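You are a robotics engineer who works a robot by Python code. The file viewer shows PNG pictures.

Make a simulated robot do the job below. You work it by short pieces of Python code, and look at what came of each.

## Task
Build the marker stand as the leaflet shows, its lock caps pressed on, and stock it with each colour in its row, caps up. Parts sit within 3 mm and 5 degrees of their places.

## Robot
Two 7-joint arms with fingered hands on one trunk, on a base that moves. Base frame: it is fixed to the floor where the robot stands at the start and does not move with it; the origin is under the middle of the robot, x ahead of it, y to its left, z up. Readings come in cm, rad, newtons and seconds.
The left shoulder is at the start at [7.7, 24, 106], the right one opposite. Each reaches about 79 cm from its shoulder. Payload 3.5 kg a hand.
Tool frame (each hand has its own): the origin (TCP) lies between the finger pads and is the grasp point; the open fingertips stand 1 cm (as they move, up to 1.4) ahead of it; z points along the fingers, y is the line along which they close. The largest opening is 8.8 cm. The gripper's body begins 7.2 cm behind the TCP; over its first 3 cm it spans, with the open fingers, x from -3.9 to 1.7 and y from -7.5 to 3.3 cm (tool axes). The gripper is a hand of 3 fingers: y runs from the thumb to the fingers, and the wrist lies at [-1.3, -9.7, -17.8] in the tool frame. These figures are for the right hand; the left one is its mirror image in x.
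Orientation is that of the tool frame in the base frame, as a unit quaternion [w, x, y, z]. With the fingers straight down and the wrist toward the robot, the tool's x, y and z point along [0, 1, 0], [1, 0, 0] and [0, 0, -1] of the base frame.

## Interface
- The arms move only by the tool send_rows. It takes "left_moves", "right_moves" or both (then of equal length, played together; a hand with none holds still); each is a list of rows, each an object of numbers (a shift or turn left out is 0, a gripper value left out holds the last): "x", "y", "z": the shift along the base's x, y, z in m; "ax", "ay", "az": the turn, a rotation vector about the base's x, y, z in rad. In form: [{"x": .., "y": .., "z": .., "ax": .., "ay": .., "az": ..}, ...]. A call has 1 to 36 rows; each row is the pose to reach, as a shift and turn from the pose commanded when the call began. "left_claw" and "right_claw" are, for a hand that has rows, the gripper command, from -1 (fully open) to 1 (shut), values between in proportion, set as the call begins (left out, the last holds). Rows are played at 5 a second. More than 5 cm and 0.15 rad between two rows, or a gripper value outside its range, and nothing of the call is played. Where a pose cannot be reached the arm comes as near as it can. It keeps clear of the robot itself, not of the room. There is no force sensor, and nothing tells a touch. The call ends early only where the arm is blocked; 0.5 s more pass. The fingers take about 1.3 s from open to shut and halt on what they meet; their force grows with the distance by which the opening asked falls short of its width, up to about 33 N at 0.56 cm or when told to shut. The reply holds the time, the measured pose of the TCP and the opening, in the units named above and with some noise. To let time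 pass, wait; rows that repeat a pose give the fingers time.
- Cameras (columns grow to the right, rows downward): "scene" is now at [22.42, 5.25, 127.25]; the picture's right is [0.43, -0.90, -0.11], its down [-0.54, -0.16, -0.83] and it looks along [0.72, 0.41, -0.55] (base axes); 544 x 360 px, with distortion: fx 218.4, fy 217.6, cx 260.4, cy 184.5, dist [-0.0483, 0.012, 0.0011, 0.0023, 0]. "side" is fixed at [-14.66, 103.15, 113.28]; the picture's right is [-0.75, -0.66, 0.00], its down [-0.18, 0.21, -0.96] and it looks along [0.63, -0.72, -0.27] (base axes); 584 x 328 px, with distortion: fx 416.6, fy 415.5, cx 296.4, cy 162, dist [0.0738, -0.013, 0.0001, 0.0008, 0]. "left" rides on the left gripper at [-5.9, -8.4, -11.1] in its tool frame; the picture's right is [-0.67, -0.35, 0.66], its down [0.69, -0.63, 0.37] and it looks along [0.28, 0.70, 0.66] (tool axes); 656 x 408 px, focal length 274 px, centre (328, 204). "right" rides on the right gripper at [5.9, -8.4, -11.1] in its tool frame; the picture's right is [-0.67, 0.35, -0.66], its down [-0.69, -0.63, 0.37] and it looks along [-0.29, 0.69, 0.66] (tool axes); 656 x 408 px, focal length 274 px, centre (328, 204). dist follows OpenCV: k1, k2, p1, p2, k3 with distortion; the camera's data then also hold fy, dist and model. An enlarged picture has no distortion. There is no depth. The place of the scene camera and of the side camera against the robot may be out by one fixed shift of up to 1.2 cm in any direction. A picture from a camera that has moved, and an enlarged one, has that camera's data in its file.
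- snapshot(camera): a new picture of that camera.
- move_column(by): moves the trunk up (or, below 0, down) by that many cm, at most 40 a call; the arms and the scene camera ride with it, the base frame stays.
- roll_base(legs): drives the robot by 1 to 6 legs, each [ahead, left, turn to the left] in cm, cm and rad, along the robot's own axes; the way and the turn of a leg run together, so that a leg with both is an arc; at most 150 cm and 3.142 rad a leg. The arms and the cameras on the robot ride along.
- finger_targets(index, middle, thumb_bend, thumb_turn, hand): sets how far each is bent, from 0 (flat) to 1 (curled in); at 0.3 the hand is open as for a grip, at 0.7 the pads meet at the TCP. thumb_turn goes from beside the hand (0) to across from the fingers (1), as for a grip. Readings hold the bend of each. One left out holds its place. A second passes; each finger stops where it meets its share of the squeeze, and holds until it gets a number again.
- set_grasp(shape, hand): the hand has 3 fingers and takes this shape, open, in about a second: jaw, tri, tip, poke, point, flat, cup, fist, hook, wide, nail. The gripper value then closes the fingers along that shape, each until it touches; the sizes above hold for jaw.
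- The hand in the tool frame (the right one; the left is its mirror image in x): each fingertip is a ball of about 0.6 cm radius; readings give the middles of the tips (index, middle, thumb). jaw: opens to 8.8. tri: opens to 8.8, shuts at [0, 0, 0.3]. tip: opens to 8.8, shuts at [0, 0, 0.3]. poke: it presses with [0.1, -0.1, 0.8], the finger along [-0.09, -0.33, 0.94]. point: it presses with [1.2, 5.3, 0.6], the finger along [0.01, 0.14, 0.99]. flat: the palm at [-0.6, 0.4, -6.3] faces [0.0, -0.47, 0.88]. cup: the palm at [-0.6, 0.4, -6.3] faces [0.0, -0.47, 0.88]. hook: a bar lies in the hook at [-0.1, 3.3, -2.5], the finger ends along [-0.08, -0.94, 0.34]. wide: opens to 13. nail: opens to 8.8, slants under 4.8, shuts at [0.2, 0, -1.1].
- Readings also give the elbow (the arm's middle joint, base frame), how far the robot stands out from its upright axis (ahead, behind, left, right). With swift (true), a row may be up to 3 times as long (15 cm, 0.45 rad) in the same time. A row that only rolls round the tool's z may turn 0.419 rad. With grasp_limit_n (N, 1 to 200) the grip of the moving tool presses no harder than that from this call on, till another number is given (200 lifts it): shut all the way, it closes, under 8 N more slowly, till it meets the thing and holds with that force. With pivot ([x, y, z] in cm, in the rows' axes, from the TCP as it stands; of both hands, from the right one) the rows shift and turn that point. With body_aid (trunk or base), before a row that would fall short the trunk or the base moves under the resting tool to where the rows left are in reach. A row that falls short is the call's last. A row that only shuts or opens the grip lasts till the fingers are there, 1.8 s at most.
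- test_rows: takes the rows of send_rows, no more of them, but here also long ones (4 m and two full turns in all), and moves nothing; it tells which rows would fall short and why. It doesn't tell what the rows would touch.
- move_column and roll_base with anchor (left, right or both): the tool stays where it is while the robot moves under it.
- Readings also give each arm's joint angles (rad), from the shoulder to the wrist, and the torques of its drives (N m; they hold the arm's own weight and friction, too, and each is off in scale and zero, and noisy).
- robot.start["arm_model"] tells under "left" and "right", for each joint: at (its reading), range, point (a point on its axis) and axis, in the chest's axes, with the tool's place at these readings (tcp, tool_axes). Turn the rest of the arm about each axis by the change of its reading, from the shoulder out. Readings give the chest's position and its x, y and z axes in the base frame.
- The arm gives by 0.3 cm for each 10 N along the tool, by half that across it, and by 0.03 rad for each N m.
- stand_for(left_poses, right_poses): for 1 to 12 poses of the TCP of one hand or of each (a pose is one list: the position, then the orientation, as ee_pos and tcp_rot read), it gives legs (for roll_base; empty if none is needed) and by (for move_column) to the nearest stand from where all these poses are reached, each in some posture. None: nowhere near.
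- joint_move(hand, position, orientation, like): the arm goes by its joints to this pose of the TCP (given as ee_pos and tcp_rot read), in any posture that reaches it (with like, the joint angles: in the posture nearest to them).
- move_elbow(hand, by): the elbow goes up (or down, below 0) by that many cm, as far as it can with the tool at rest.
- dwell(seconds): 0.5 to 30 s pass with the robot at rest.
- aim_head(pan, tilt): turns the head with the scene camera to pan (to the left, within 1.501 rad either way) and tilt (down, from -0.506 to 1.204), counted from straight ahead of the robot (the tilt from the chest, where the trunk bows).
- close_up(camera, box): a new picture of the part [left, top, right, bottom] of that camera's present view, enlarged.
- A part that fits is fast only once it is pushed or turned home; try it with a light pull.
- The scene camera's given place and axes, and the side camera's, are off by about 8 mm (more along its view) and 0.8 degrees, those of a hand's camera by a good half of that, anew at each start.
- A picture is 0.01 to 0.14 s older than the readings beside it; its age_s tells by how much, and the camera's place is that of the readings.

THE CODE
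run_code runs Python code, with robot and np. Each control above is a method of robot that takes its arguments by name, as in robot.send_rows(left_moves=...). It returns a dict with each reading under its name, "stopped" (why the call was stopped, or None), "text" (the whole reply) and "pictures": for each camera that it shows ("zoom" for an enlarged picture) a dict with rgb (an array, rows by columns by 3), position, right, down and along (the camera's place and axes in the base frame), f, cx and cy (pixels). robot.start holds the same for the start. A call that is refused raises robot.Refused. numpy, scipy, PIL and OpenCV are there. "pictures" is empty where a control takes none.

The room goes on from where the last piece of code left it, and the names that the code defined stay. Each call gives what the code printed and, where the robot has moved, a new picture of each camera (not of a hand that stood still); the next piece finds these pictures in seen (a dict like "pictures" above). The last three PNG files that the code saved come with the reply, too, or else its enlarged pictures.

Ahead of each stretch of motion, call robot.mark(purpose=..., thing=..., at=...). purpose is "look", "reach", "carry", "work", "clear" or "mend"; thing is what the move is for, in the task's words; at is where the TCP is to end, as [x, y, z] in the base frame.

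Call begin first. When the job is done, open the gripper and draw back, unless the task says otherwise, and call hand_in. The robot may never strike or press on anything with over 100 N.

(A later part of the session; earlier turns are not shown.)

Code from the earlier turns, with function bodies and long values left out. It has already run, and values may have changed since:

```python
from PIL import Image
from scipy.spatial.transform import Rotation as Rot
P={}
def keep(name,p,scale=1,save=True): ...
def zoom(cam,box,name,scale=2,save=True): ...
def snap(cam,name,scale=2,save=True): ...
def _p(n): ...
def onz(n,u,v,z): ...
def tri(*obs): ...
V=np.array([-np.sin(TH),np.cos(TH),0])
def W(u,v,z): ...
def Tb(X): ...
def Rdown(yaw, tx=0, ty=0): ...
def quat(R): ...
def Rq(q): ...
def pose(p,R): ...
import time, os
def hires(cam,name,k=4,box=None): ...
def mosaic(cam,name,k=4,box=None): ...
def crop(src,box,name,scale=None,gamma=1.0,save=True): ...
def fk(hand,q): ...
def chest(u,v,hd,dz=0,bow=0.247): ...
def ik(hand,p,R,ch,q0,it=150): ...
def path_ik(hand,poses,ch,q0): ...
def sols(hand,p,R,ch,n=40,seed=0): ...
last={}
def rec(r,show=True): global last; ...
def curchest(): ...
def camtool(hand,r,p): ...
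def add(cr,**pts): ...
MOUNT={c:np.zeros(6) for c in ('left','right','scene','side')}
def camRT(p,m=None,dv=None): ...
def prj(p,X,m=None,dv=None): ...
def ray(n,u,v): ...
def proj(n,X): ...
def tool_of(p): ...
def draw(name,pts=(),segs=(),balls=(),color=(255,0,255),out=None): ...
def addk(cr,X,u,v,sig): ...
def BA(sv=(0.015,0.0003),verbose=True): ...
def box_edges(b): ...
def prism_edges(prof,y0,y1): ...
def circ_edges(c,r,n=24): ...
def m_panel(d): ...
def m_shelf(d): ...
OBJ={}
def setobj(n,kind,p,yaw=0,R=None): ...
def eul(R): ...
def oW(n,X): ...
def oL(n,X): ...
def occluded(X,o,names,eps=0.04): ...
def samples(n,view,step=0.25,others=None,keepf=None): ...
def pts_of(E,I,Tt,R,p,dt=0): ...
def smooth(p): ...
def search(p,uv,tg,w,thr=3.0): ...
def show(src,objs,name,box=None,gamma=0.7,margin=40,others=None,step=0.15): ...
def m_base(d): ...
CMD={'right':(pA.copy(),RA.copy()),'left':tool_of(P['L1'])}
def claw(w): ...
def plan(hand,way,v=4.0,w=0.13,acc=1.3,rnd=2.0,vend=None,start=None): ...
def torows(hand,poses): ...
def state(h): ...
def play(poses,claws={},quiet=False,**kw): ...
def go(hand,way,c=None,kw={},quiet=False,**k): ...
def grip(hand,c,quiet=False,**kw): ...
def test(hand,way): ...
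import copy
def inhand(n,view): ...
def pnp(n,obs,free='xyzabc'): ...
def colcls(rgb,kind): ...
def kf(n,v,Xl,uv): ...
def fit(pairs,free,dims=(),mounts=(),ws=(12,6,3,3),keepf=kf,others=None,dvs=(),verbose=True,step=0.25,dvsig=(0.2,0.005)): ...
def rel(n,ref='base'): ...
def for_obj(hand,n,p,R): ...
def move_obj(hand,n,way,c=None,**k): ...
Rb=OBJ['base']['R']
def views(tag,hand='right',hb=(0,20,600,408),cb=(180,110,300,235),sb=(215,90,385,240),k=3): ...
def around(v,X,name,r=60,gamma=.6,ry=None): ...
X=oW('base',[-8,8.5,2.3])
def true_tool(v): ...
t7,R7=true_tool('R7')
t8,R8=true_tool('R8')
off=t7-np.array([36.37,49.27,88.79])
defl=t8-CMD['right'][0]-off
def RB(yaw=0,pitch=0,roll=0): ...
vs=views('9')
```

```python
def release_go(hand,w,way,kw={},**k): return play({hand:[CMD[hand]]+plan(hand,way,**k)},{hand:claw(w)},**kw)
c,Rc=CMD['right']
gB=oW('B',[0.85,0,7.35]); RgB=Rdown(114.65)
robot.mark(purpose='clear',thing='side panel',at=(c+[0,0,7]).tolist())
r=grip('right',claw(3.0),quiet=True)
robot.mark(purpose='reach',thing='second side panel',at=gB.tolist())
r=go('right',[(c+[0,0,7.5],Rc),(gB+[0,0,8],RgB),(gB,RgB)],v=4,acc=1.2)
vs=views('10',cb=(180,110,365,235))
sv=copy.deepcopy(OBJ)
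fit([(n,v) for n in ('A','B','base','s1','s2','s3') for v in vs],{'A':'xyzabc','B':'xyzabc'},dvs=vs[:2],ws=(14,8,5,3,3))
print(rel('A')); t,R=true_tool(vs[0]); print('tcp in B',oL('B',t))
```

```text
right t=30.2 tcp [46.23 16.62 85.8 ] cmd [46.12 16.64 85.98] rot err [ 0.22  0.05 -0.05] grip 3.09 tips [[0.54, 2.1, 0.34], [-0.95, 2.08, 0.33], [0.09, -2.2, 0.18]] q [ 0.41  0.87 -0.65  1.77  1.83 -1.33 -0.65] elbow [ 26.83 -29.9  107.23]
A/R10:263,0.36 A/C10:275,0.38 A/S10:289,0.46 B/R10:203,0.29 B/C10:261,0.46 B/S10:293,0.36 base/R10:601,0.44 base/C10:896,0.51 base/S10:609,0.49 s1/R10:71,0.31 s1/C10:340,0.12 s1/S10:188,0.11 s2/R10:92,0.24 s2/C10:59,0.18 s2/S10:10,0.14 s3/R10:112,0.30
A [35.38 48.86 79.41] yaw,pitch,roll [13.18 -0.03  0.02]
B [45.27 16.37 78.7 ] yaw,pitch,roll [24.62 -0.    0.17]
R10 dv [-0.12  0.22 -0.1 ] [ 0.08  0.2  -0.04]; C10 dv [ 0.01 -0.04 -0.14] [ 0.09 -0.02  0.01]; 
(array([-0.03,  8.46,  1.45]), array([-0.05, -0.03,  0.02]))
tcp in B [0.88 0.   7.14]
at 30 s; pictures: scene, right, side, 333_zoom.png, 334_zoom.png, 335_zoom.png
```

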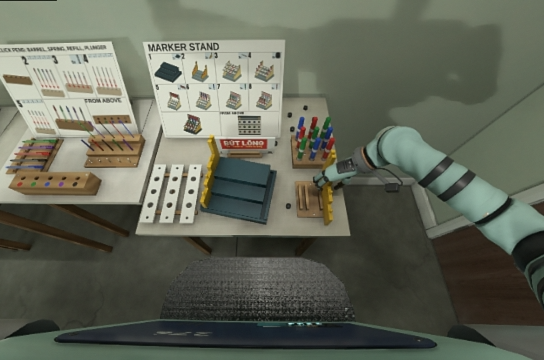

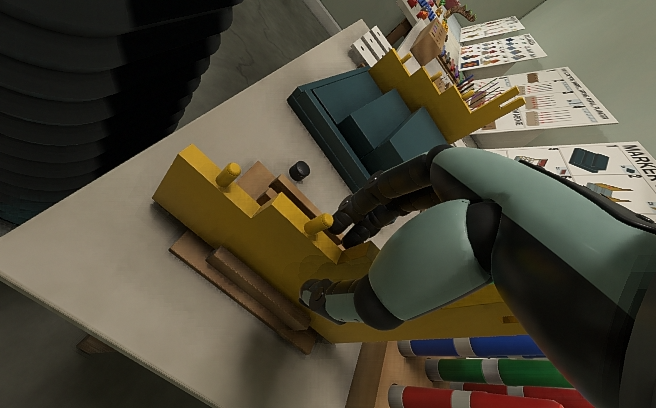

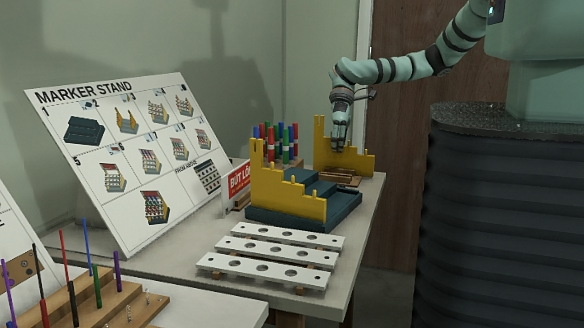

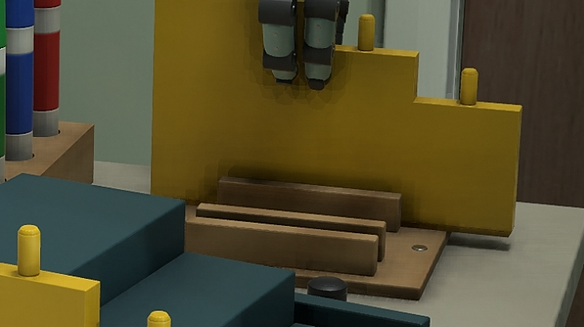

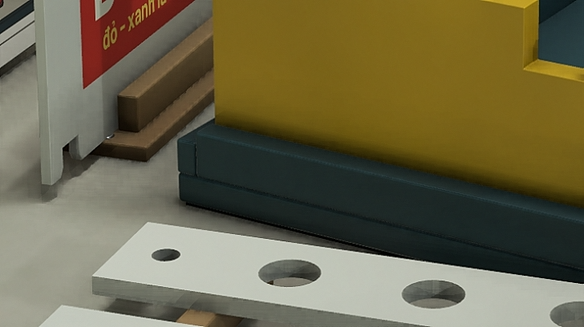

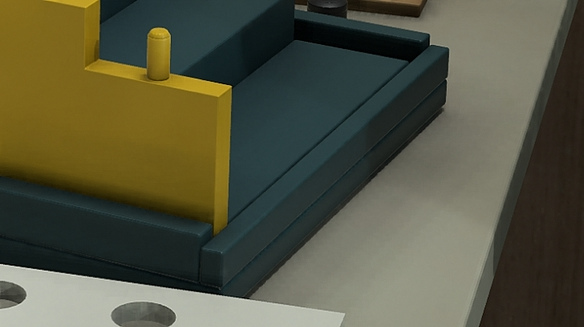

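```python
r=grip('right',1.0,grasp_limit_n=16)
robot.mark(purpose='carry',thing='second side panel',at=oW('base',[0.88,-8.5,8.6]).tolist())
r=move_obj('right','B',[(OBJ['B']['p']+[0,0,4.5],OBJ['B']['R']),(oW('base',[0,-9.4,4.6]),RB())],v=3,acc=0.9)
vs=views('11',cb=(190,120,330,235),sb=(215,90,385,240))
show(vs[0],['B','base'],'a',box=[0,0,1900,1200])
```

```text
right t=31.7 tcp [46.23 16.64 85.82] cmd [46.12 16.64 85.98] rot err [ 0.22  0.05 -0.05] grip 0.62 tips [[0.46, 0.82, 0.38], [-1.02, 0.84, 0.28], [-0.03, -1.09, 0.23]] q [ 0.41  0.87 -0.65  1.77  1.83 -1.33 -0.65] elbow [ 26.83 -29.9  107.23]
right t=34.0 tcp [40.36 31.56 89.75] cmd [40.38 31.59 89.83] rot err [ 0.06 -0.09  0.06] grip 0.43 tips [[0.43, 0.69, 0.3], [-0.83, 0.82, 0.31], [-0.04, -0.99, 0.24]] q [ 0.63  0.58 -0.84  1.85  1.42 -1.32  0.02] elbow [ 33.09 -21.84 105.22]
at 34 s; pictures: scene, right, side, a.png
```

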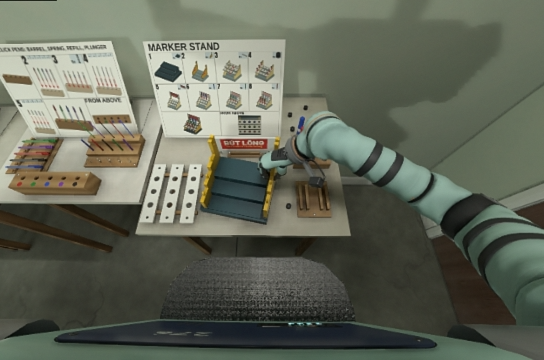

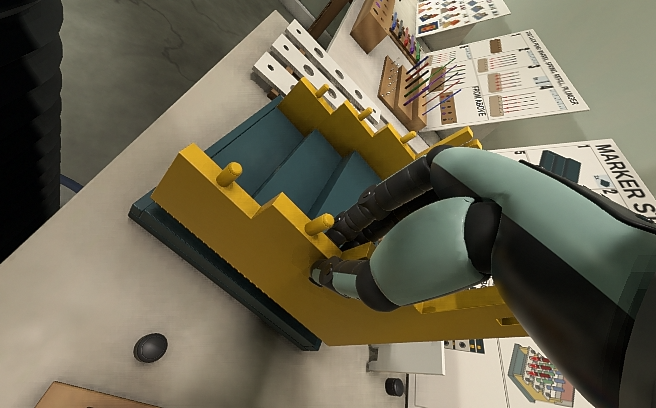

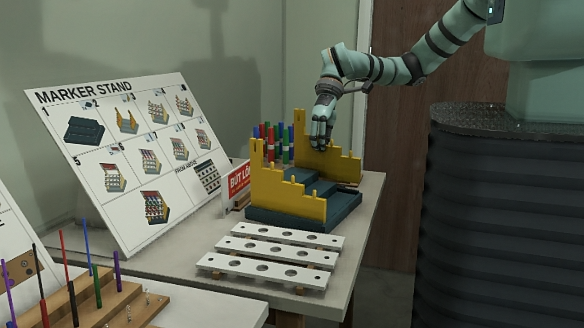

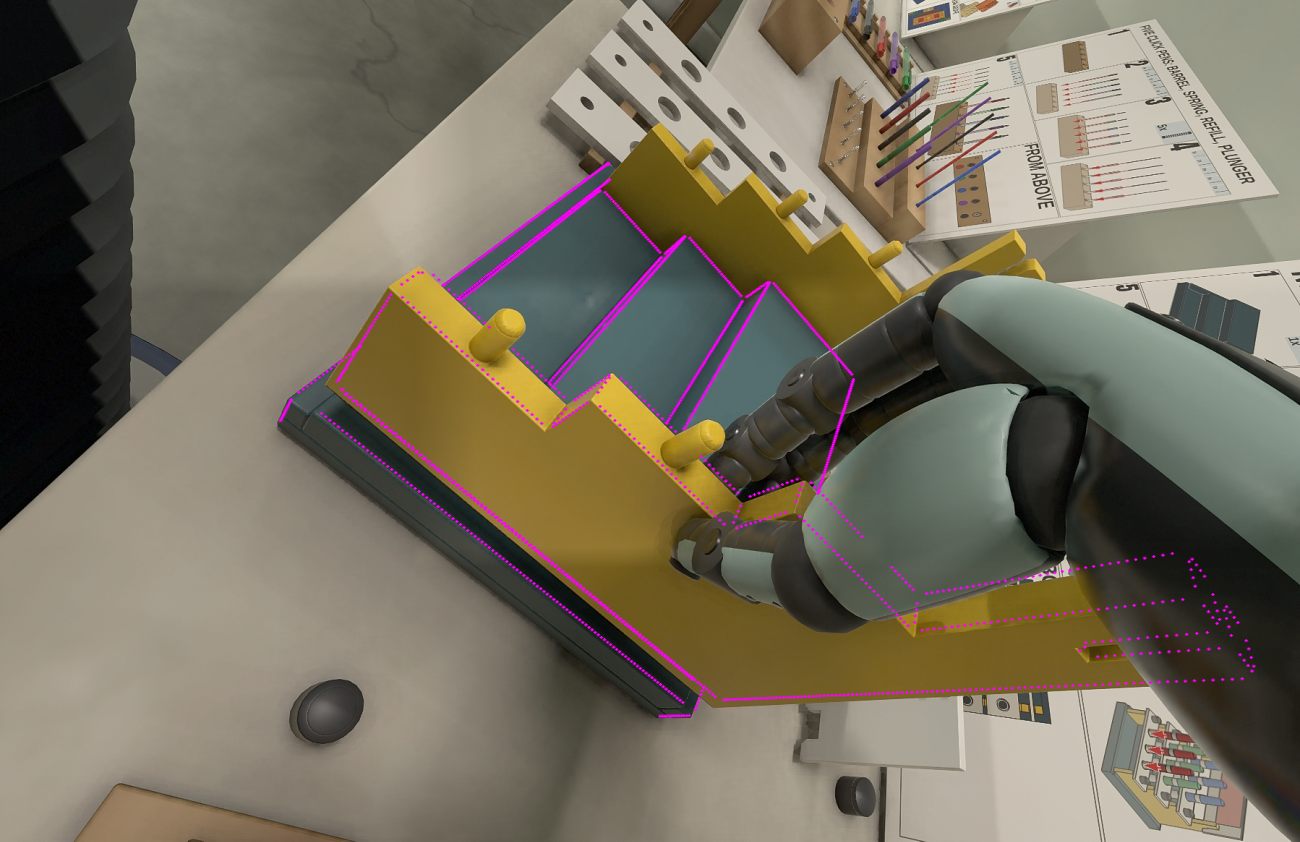

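```python
def tiny(): Image.new('RGB',(8,8)).save('z.png')
pnp('B',[('a',(-8,-.5,0),326,383),('a',(-8,-.5,5.4),388,288),('a',(-8,.5,5.4),417,267),('a',(8,-.5,0),713,708),('a',(-3.5,-.5,7.4),590,400),('a',(5.5,-.5,9.4),914,635)])
fit([(n,v) for n in ('A','B','base','s1','s2','s3') for v in vs],{'B':'xyzabc'},dvs=vs[:2],ws=(14,8,5,3,3))
print(rel('B'))
show(vs[1],['B','base'],'a')
```

```text
pnp B [39.45 31.16 82.63] [13.04  0.5  -1.07] res 2.7
A/R11:213,0.25 A/C11:276,0.38 A/S11:290,0.46 B/R11:256,0.31 B/C11:265,0.25 B/S11:295,0.47 base/R11:451,0.53 base/C11:690,0.35 base/S11:582,0.48 s1/R11:73,0.29 s1/C11:214,0.10 s1/S11:188,0.11 s2/R11:176,0.20 s2/S11:10,0.14 s3/R11:247,0.18
B [39.44 31.28 82.64] yaw,pitch,roll [12.84  0.64 -1.08]
R11 dv [-0.01  0.12  0.  ] [ 0.05  0.07 -0.13]; C11 dv [ 0.05 -0.06 -0.03] [0.06 0.05 0.02]; 
(array([-0.1 , -9.59,  4.69]), array([-0.39,  0.64, -1.08]))
at 34 s; pictures: a.png
```

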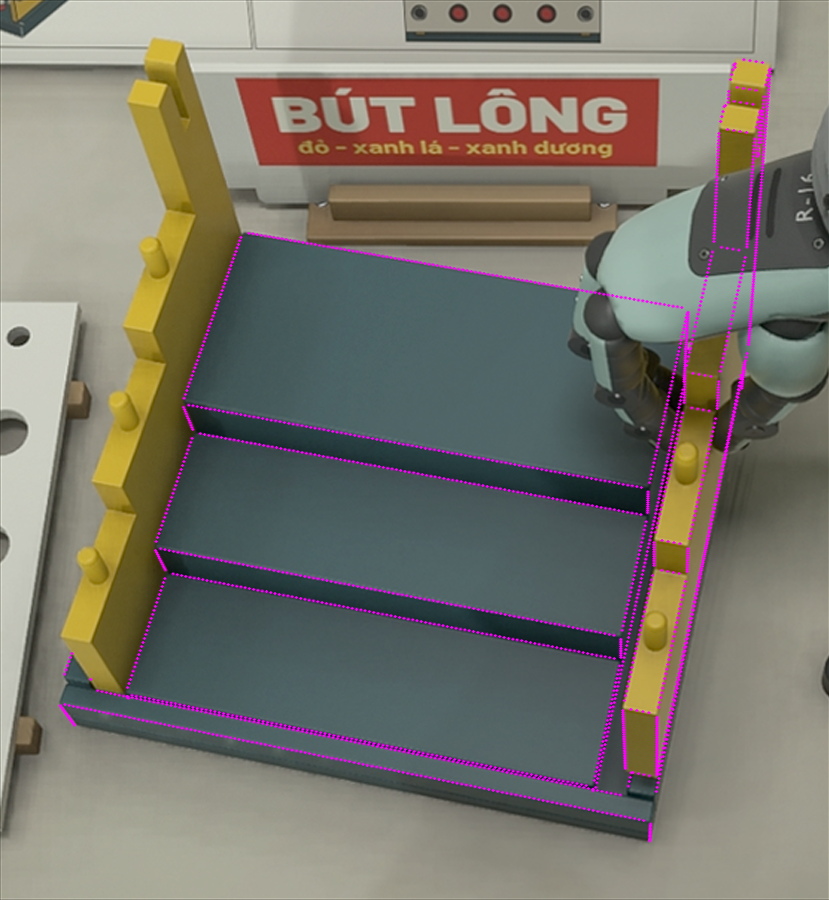

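```python
r=move_obj('right','B',[(oW('base',[0,-8.56,3.9]),RB()),(oW('base',[0,-8.54,3.15]),RB())],v=1.0,acc=0.5,rnd=0.4)
vs=views('12',cb=(190,120,330,235),sb=(215,90,385,240))
fit([(n,v) for n in ('A','B','base','s1','s2','s3') for v in vs],{'B':'xyzabc'},dvs=vs[:2],ws=(10,6,4,3,3))
print(rel('B'))
for X in [(-8,0,0),(8,0,0)]: print(X,oL('base',oW('B',X)))
show(vs[0],['B','base'],'a',box=[300,400,1500,1150])
```

```text
right t=35.1 tcp [40.13 32.58 88.28] cmd [40.19 32.49 88.3 ] rot err [-0.07  0.07  0.24] grip 0.43 tips [[0.43, 0.69, 0.3], [-0.83, 0.82, 0.31], [-0.04, -0.99, 0.24]] q [ 0.61  0.55 -0.85  1.8   1.38 -1.28 -0.04] elbow [ 32.87 -20.77 104.21]
A/R12:197,0.33 A/C12:276,0.36 A/S12:290,0.46 B/R12:257,0.29 B/C12:264,0.26 B/S12:275,0.40 base/R12:501,0.38 base/C12:663,0.36 base/S12:539,0.46 s1/R12:73,0.39 s1/C12:214,0.14 s1/S12:188,0.11 s2/R12:140,0.22 s2/S12:10,0.14 s3/R12:238,0.19
B [39.25 32.32 81.16] yaw,pitch,roll [13.38  0.23 -0.14]
R12 dv [0.01 0.12 0.01] [ 0.05  0.15 -0.1 ]; C12 dv [ 0.05 -0.03  0.05] [0.01 0.05 0.02]; 
(array([-0.05, -8.53,  3.2 ]), array([ 0.15,  0.23, -0.14]))
(-8, 0, 0) [-8.05 -8.55  3.23]
(8, 0, 0) [ 7.95 -8.51  3.17]
at 35 s; pictures: scene, right, side, a.png
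```

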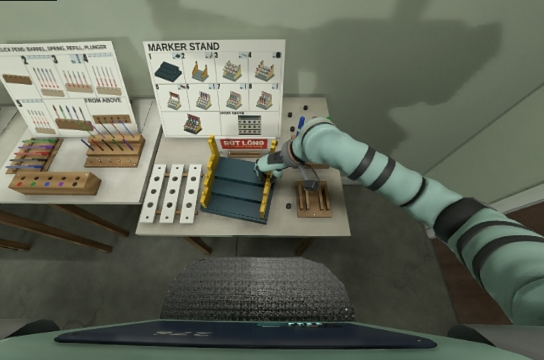

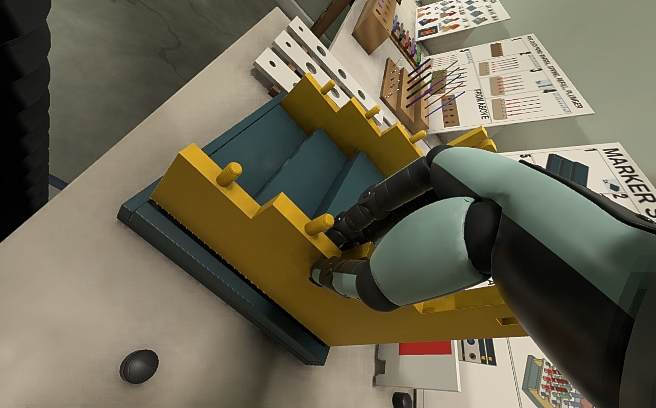

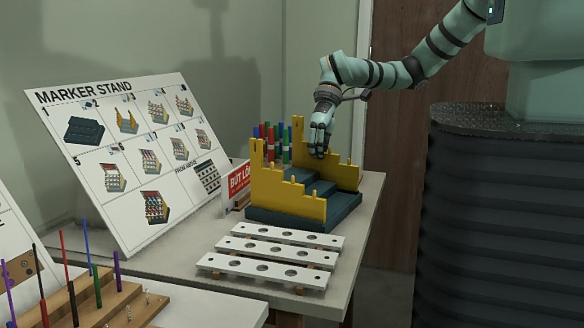

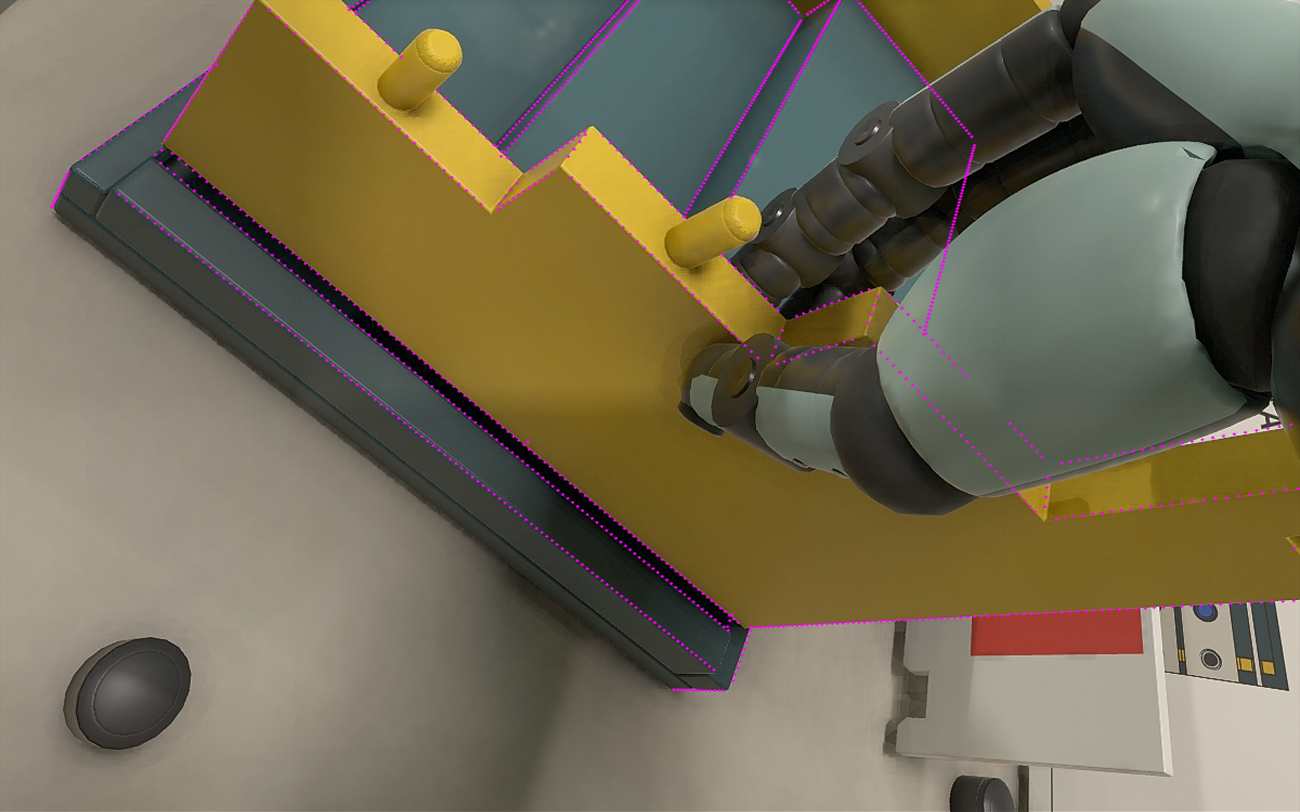

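```python
r=move_obj('right','B',[(oW('base',[0.0,-8.52,2.8]),RB(0.1,0.1,-.1)),(oW('base',[0.0,-8.52,1.42]),RB(0.1,0.1,-.1))],v=0.5,acc=0.4,rnd=0.2)
vs=views('13',cb=(190,120,330,235),sb=(215,90,385,240))
fit([(n,v) for n in ('A','B','base','s1','s2','s3') for v in vs],{'B':'xyzabc'},dvs=vs[:2],ws=(14,8,4,3,3))
print(rel('B'))
show(vs[2],['B','base'],'a')
```

```text
right t=36.4 tcp [40.17 32.57 86.52] cmd [40.22 32.5  86.52] rot err [ 0.   -0.02 -0.17] grip 0.43 tips [[0.43, 0.69, 0.3], [-0.83, 0.82, 0.31], [-0.04, -0.99, 0.24]] q [ 0.59  0.53 -0.86  1.76  1.34 -1.24 -0.08] elbow [ 32.3  -20.58 103.62]
A/R13:229,0.34 A/C13:276,0.35 A/S13:290,0.46 B/R13:186,0.56 B/C13:256,0.42 B/S13:242,0.53 base/R13:529,0.41 base/C13:669,0.30 base/S13:535,0.45 s1/R13:74,0.35 s1/C13:214,0.17 s1/S13:188,0.11 s2/R13:102,0.19 s2/S13:10,0.14 s3/R13:170,0.16
B [39.35 32.33 79.4 ] yaw,pitch,roll [13.31  0.12  0.05]
R13 dv [ 0.04  0.09 -0.04] [ 0.12  0.22 -0.12]; C13 dv [ 0.07 -0.01  0.13] [-0.05  0.09  0.04]; 
(array([ 0.05, -8.54,  1.45]), array([0.08, 0.12, 0.05]))
at 36 s; pictures: scene, right, side, a.png
```

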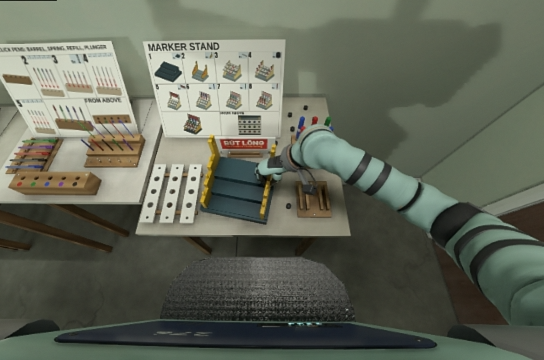

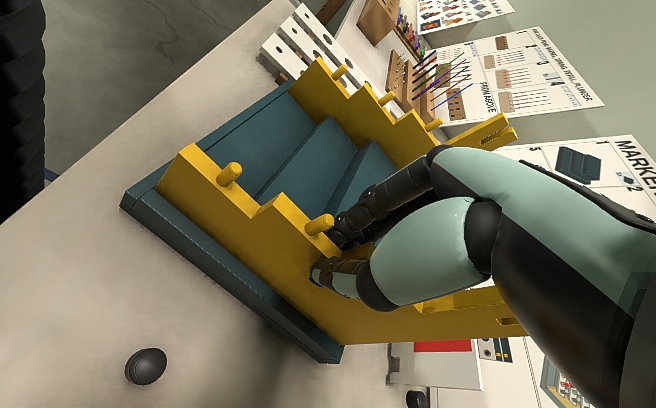

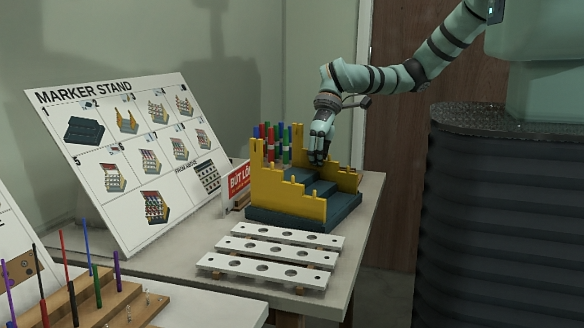

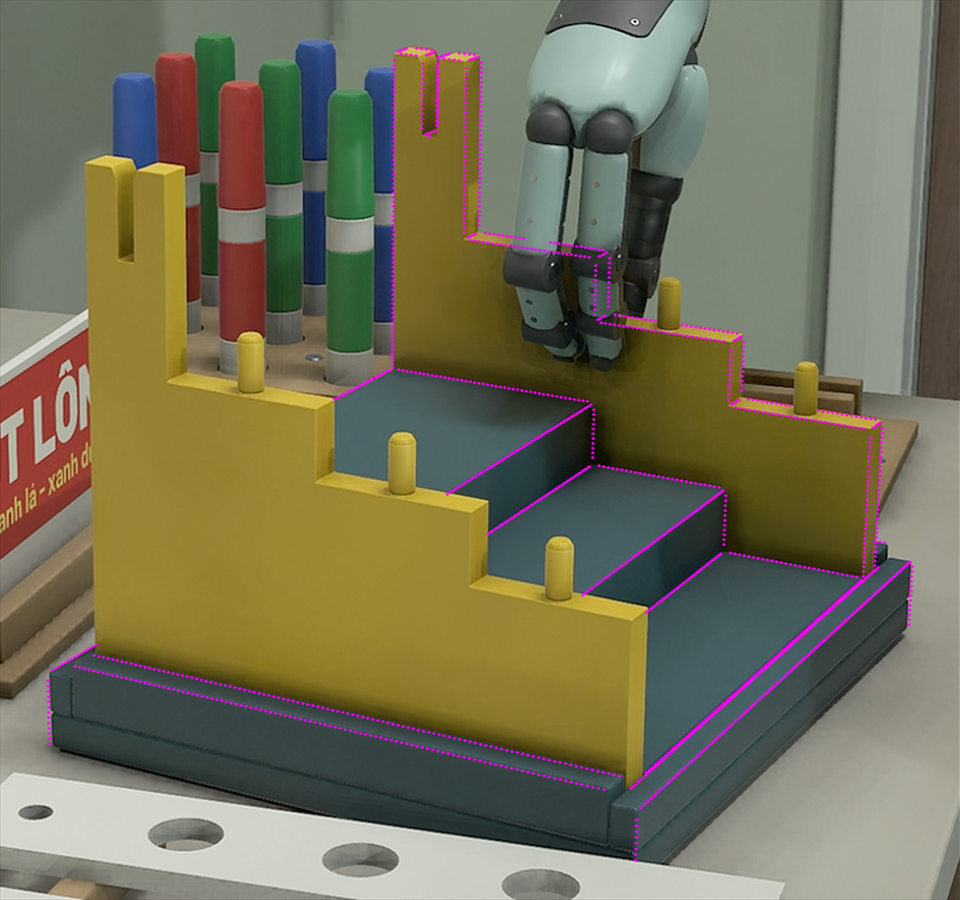

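```python
RgS=Rdown(-65.35); RpS=Rdown(13.23)
for n in ('s1','s2','s3'): print(n,Tb(OBJ[n]['p']),oL('base',OBJ[n]['p']))
print(CMD['left'][0],eul(CMD['left'][1]))
s=OBJ['s1']['p']
test('left',[(s+[0,0,9],RgS),(s,RgS),(s+[0,0,12],RgS),(oW('base',[-5.75,0,13]),RpS),(oW('base',[-5.75,0,7.5]),RpS),(oW('base',[-5.75,0,13]),RpS),(OBJ['s3']['p']+[0,0,12],RgS),(OBJ['s3']['p'],RgS),(OBJ['s3']['p']+[0,0,14],RgS),(oW('base',[3.25,0,14]),RpS)])
mosaic('scene','Cn',6,[40,100,220,215]); crop('Cn',[0,0,2000,2000],'a'); crop('R6',[950,100,1500,650],'b')
```

```text
s1 [50.22 36.49 79.75] [-3.64 14.7   1.79]
s2 [50.22 42.48 79.77] [-4.82 20.57  1.81]
s3 [50.22 48.48 79.78] [-6.01 26.45  1.83]
[ 22.13  71.95 123.95] [114.63   0.26 179.82]
every row is in reach
left fingertips at the last pose, as now bent (base frame): [[45.2, 41.6, 92.2], [45.0, 43.0, 92.1], [35.5, 39.9, 92.3]]
at 36 s; pictures: scene, side, a.png, b.png
```

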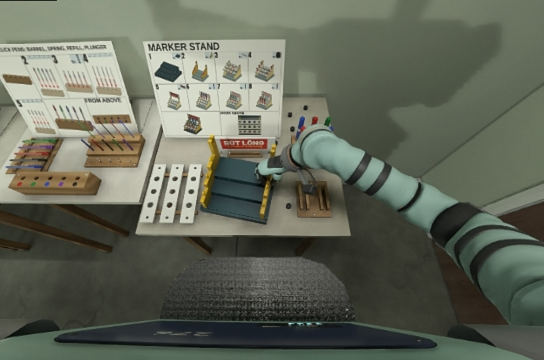

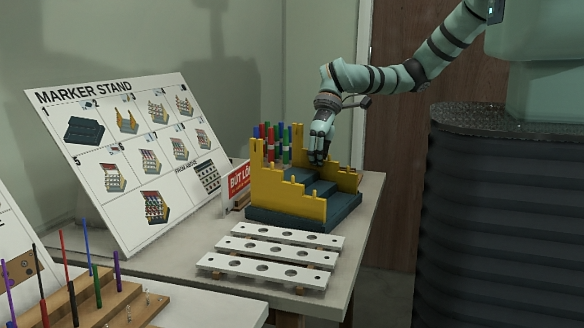

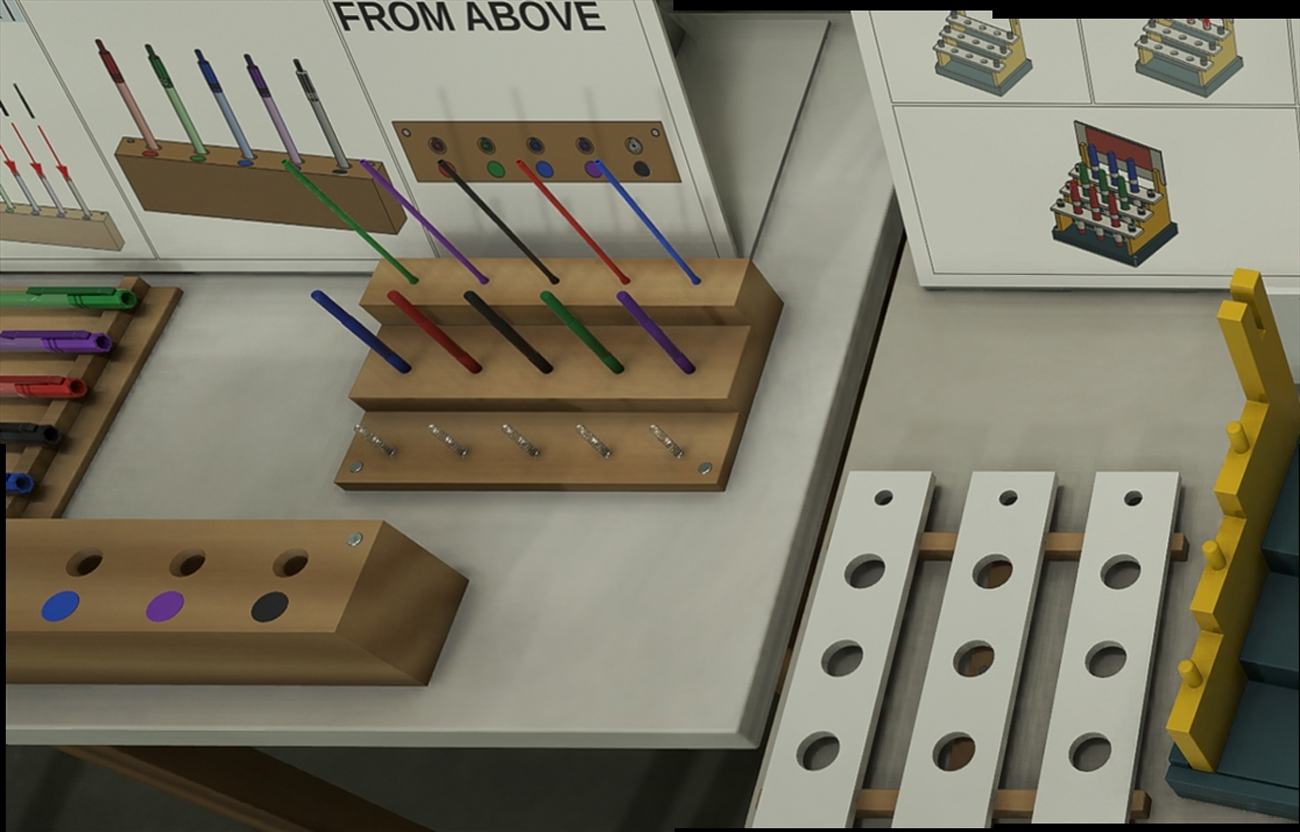

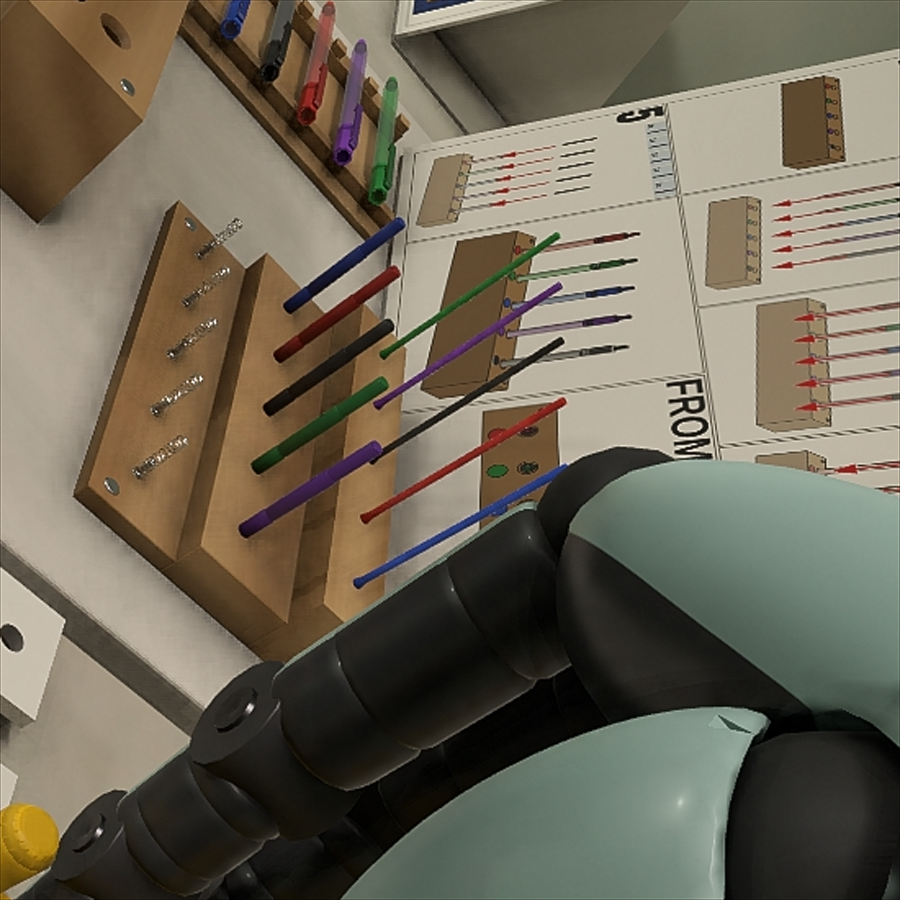

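```python
print('pens',Tb(tri(('a',622,293),('b',377,444))[0]),Tb(tri(('a',597,161),('b',568,466))[0]))
c,Rc=CMD['right']
robot.mark(purpose='clear',thing='second side panel',at=W(47,1,97).tolist())
r=grip('right',claw(3.0),quiet=True)
r=go('right',[(c+[0,0,7.5],Rc),(W(47,1,97),Rc)],v=4,acc=1.2)
robot.mark(purpose='reach',thing='first shelf',at=OBJ['s1']['p'].tolist())
s=OBJ['s1']['p']
r=go('left',[(s+[0,0,18]+1.0*V,RgS),(s+[0,0,8.5]+0.5*V,RgS)],claw(4.7),v=4.5,w=0.14)
vs=views('14','left',hb=(200,20,656,408),cb=(130,110,330,235),sb=(190,90,385,300))
mosaic('right','R14',3,[0,20,480,408]); vs.append('R14')
fit([(n,v) for n in OBJ for v in vs],{'A':'xyzabc','B':'xyzabc'},dvs=[vs[0],vs[1],'R14'],ws=(20,14,8,4,3,3))
print(rel('A'),rel('B')); t,R=true_tool(vs[0]); print(t,CMD['left'][0],np.degrees(Rot.from_matrix(R@CMD['left'][1].T).as_rotvec()))
show(vs[0],['s1','s2','s3','A','base'],'a'); crop(vs[1],[0,0,700,800],'b')
```

```text
pens [65.9  59.62 86.06] [70.26 59.71 90.09]
right t=40.1 tcp [42.31 20.42 97.06] cmd [42.3 20.5 97. ] rot err [ 0.02 -0.14 -0.17] grip 2.75 tips [[0.48, 2.15, 0.38], [-0.77, 2.13, 0.32], [-0.04, -2.13, 0.3]] q [ 0.51  0.97 -0.62  2.15  1.7  -1.35 -0.04] elbow [ 28.34 -31.43 110.54]
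left t=44.7 tcp [30.09 54.17 88.85] cmd [30.23 54.56 88.25] rot err [-0.14  0.09 -0.05] grip 4.64 tips [[-0.52, 2.89, 0.32], [0.97, 3.04, 0.32], [0.12, -2.99, 0.31]] q [ 0.44  0.95 -0.62  1.78  1.94 -1.38 -0.66] elbow [ 26.94  61.53 109.15]
base/L14:531,0.60 base/C14:741,0.30 base/S14:528,0.39 base/R14:602,0.29 A/L14:105,0.17 A/C14:276,0.35 A/S14:248,0.45 A/R14:268,0.36 B/L14:210,0.38 B/C14:319,0.28 B/S14:195,0.30 B/R14:174,0.19 s1/L14:293,0.10 s1/C14:322,0.20 s1/S14:323,0.11 s1/R14:90,0.26 s2/L14:223,0.21 s2/C14:297,0.17 s2/S14:333,0.19 s2/R14:201,0.23 s3/L14:19,0.36 s3/C14:290,0.13 s3/S14:341,0.13 s3/R14:269,0.18
A [35.39 48.84 79.41] yaw,pitch,roll [13.19 -0.06 -0.05]
B [39.34 32.36 79.35] yaw,pitch,roll [13.13  0.04  0.2 ]
L14 dv [-0.22  0.22 -0.18] [-0.73 -0.    0.1 ]; C14 dv [-0.04 -0.01 -0.02] [ 0.01 -0.05 -0.  ]; R14 dv [0.01 0.12 0.01] [ 0.12  0.06 -0.04]; 
(array([-0.03,  8.44,  1.45]), array([-0.05, -0.06, -0.05])) (array([ 0.04, -8.51,  1.39]), array([-0.11,  0.04,  0.2 ]))
[29.96 54.39 88.6 ] [30.23 54.56 88.25] [-0.69  0.1  -0.11]
at 45 s; pictures: scene, right, left, side, a.png, b.png
```

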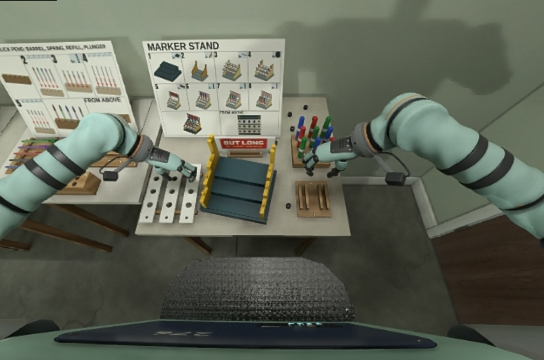

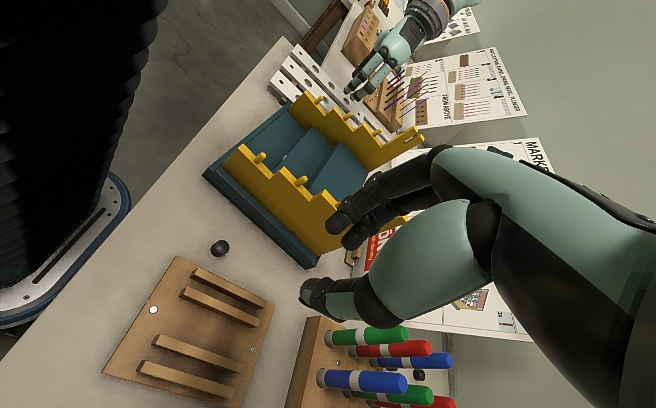

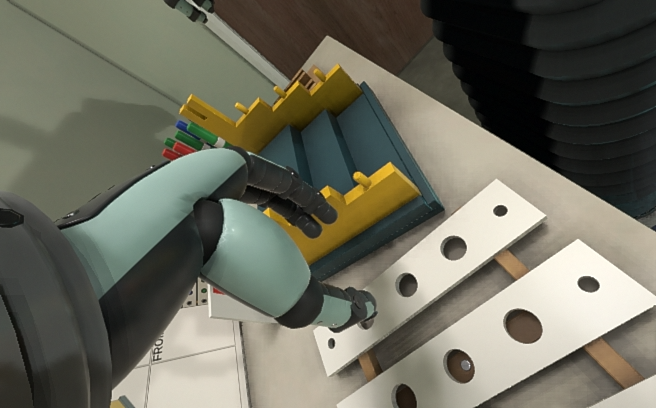

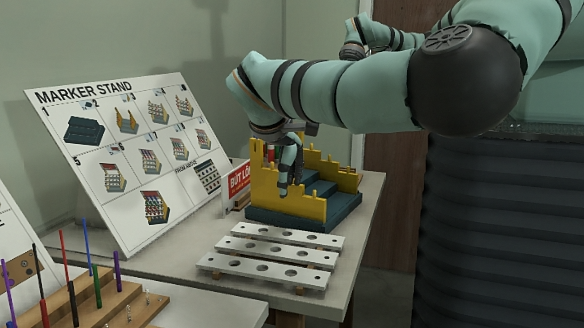

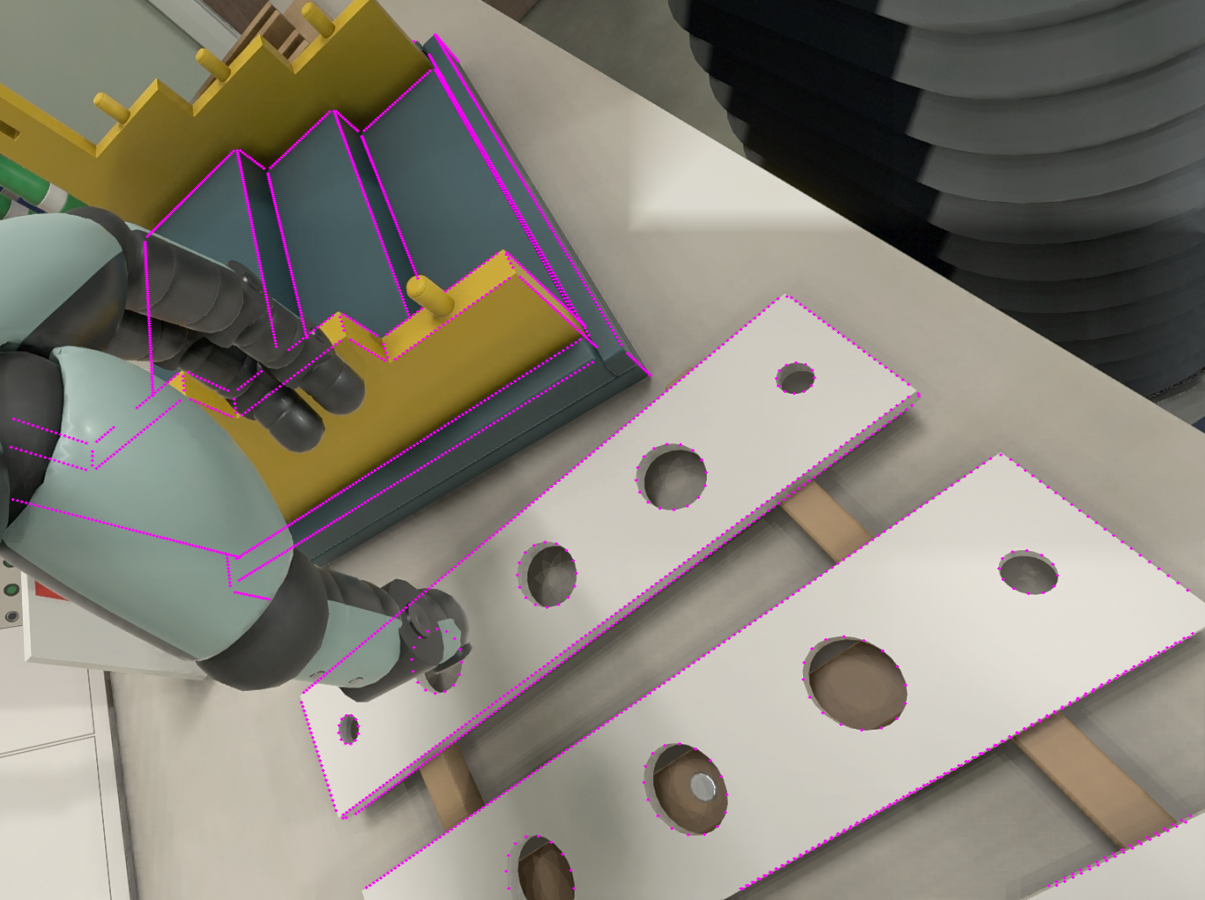

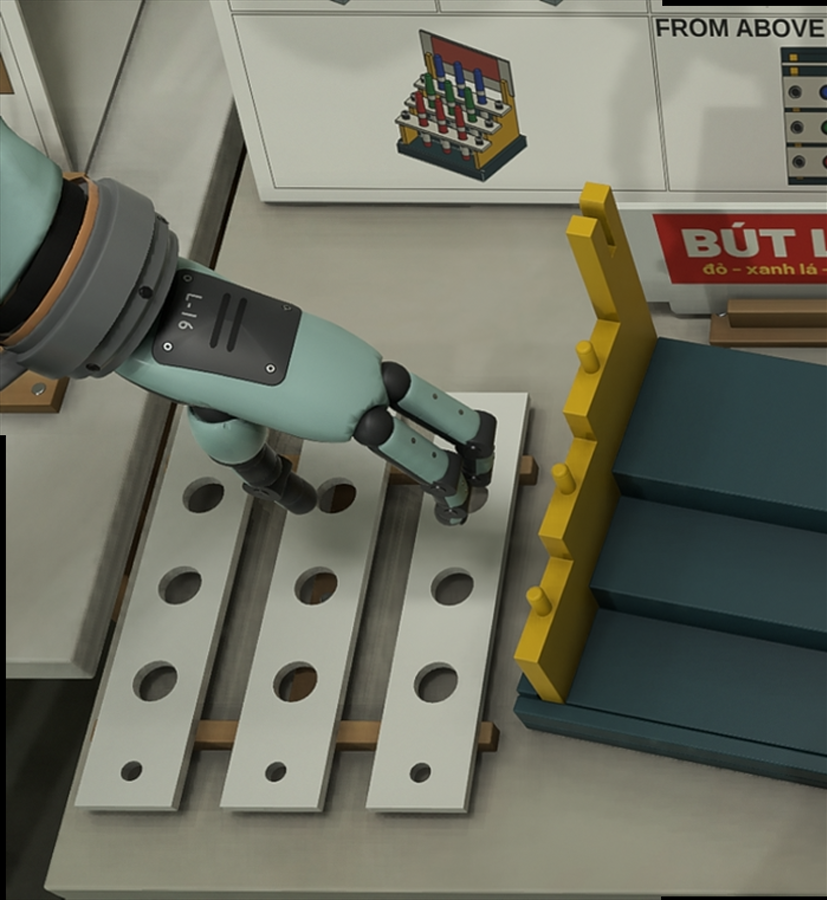

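```python
allv=['L0','L1','L14','R0','R1','R2','R4','R6','R9','R10','R12','R14','C2','C14','S0','S14']
late=['L14','R12','R14','C14','S14']
pairs=[(n,v) for v in allv for n in ('base','s1','s2','s3')]+[('A',v) for v in late+['R10','R9']]+[('B',v) for v in late if v!='R12']
for v in allv: P[v].setdefault('dv',np.zeros(6))
bak=(copy.deepcopy(OBJ),copy.deepcopy(MOUNT),{v:P[v]['dv'].copy() for v in allv})
t0=time.time()
fit(pairs,{n:'xyzc' for n in OBJ},mounts=list(MOUNT),dvs=[v for v in allv if v[0]!='S'],ws=(5,3),others=['base','s1','s2','s3'],step=.6,dvsig=(0.1,0.0015))
print(time.time()-t0)
for h in ('left','right'):
    r=robot.test_rows(**{h+'_moves':[dict(x=0.0)]}); print(r['text']); print([CMD[h][0]+CMD[h][1]@np.array(x) for x in last[h+'_fingertips']])
t,R=true_tool('L14'); print(t,CMD['left'][0],np.degrees(Rot.from_matrix(R@CMD['left'][1].T).as_rotvec()))
crop('L14',[200,250,900,1000],'a',gamma=.55); draw('a',balls=[(t+R@np.array(x),.58) for x in last['left_fingertips']])
crop('C14',[150,250,550,550],'b',gamma=.55); draw('b',balls=[(t+R@np.array(x),.58) for x in last['left_fingertips']])
```

```text
base/L0:358,0.54 s1/L0:41,0.26 s2/L0:4,0.35 base/L1:65,1.01 s1/L1:116,0.11 s2/L1:160,0.10 s3/L1:190,0.17 base/L14:242,0.72 s1/L14:161,0.08 s2/L14:124,0.25 s3/L14:9,0.12 base/R0:58,0.21 base/R1:457,0.44 s1/R1:180,0.14 s2/R1:126,0.12 s3/R1:86,0.10 base/R2:346,0.40 s1/R2:133,0.21 s2/R2:146,0.17 s3/R2:152,0.10 base/R4:253,0.43 s1/R4:102,0.25 s2/R4:172,0.24 s3/R4:184,0.20 base/R6:183,0.49 s1/R6:30,0.15 s2/R6:137,0.07 s3/R6:156,0.08 base/R9:98,0.71 s1/R9:101,0.15 s2/R9:156,0.11 s3/R9:147,0.08 base/R10:244,0.47 s1/R10:40,0.29 s2/R10:51,0.30 s3/R10:66,0.29 base/R12:201,0.38 s1/R12:42,0.31 s2/R12:86,0.20 s3/R12:140,0.20 base/R14:275,0.35 s1/R14:50,0.28 s2/R14:121,0.22 s3/R14:155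,0.18 base/C2:426,0.39 s1/C2:188,0.13 s2/C2:189,0.13 s3/C2:189,0.11 base/C14:315,0.38 s1/C14:170,0.23 s2/C14:158,0.20 s3/C14:157,0.14 base/S0:355,0.57 s1/S0:183,0.07 s2/S0:182,0.07 s3/S0:184,0.09 base/S14:221,0.58 s1/S14:179,0.05 s2/S14:181,0.09 s3/S14:184,0.07 A/L14:64,0.30 A/R12:88,0.26 A/R14:125,0.33 A/C14:138,0.38 A/S14:106,0.51 A/R10:125,0.44 A/R9:73,0.45 B/L14:92,0.32 B/R14:89,0.23 B/C14:151,0.38 B/S14:85,0.33
base [37.5  40.59 77.98] yaw,pitch,roll [13.02  0.    0.  ]
A [35.57 48.83 79.4 ] yaw,pitch,roll [13.03 -0.06 -0.05]
B [39.47 32.32 79.37] yaw,pitch,roll [12.97  0.04  0.2 ]
s1 [30.64 54.1  79.73] yaw,pitch,roll [-65.56   0.     0.  ]
s2 [28.16 59.56 79.74] yaw,pitch,roll [-65.56   0.     0.  ]
s3 [25.68 65.02 79.74] yaw,pitch,roll [-65.55   0.     0.  ]
left [-0.06  0.02 -0.08] [ 0.02 -0.13 -0.4 ]
right [-0.61 -0.02  0.55] [-0.15 -0.07  0.12]
scene [ 0.86 -0.13  2.48] [-0.18 -0.59  0.07]
side [-0.36  0.55 -0.01] [-0.56 -0.07 -0.64]
L0 dv [0.04 0.05 0.17] [ 0.02 -0.02 -0.  ]; L1 dv [-0.09  0.05 -0.01] [-0.    0.04 -0.02]; L14 dv [ 0.02 -0.12  0.01] [-0.06 -0.01  0.04]; R0 dv [-0.03  0.08  0.05] [ 0.05 -0.    0.02]; R1 dv [ 0.03  0.05 -0.02] [-0.1  -0.03  0.1 ]; R2 dv [ 0.06 -0.1   0.03] [-0.07 -0.02  0.03]; R4 dv [ 0.01 -0.02 -0.08] [ 0.01 -0.    0.05]; R6 dv [-0.01  0.03 -0.11] [ 0.02 -0.05 -0.09]; R9 dv [-0.01 -0.05 -0.06] [-0.08  0.04 -0.07]; R10 dv [-0.12  0.04 -0.03] [ 0.02  0.08 -0.01]; R12 dv [ 0.06 -0.01 -0.  ] [ 0.01  0.05 -0.06]; R14 dv [ 0.04 -0.01  0.04] [ 0.05 -0.02  0.02]; C2 dv [ 0.01  0.02 -0.05] [ 0.01 -0.    0.  ]; C14 dv [-0.01 -0.02  0.05] [-0.01  0.   -0.  ]; 
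51.47066521644592
every row is in reach
left fingertips at the last pose, as now bent (base frame): [[30.8, 51.4, 88.4], [32.2, 51.8, 88.4], [28.9, 57.0, 88.4]]
[array([30.96, 51.72, 87.93]), array([32.38, 52.2 , 87.93]), array([29.09, 57.33, 87.94])]
every row is in reach
right fingertips at the last pose, as now bent (base frame): [[41.3, 22.4, 96.6], [42.7, 22.8, 96.7], [42.8, 18.5, 96.7]]
[array([41.34, 22.49, 96.65]), array([42.55, 22.76, 96.73]), array([42.85, 18.45, 96.67])]
[30.2  54.18 88.73] [30.23 54.56 88.25] [-0.02  0.08 -0.18]
at 45 s; pictures: scene, side, a.png, b.png
```

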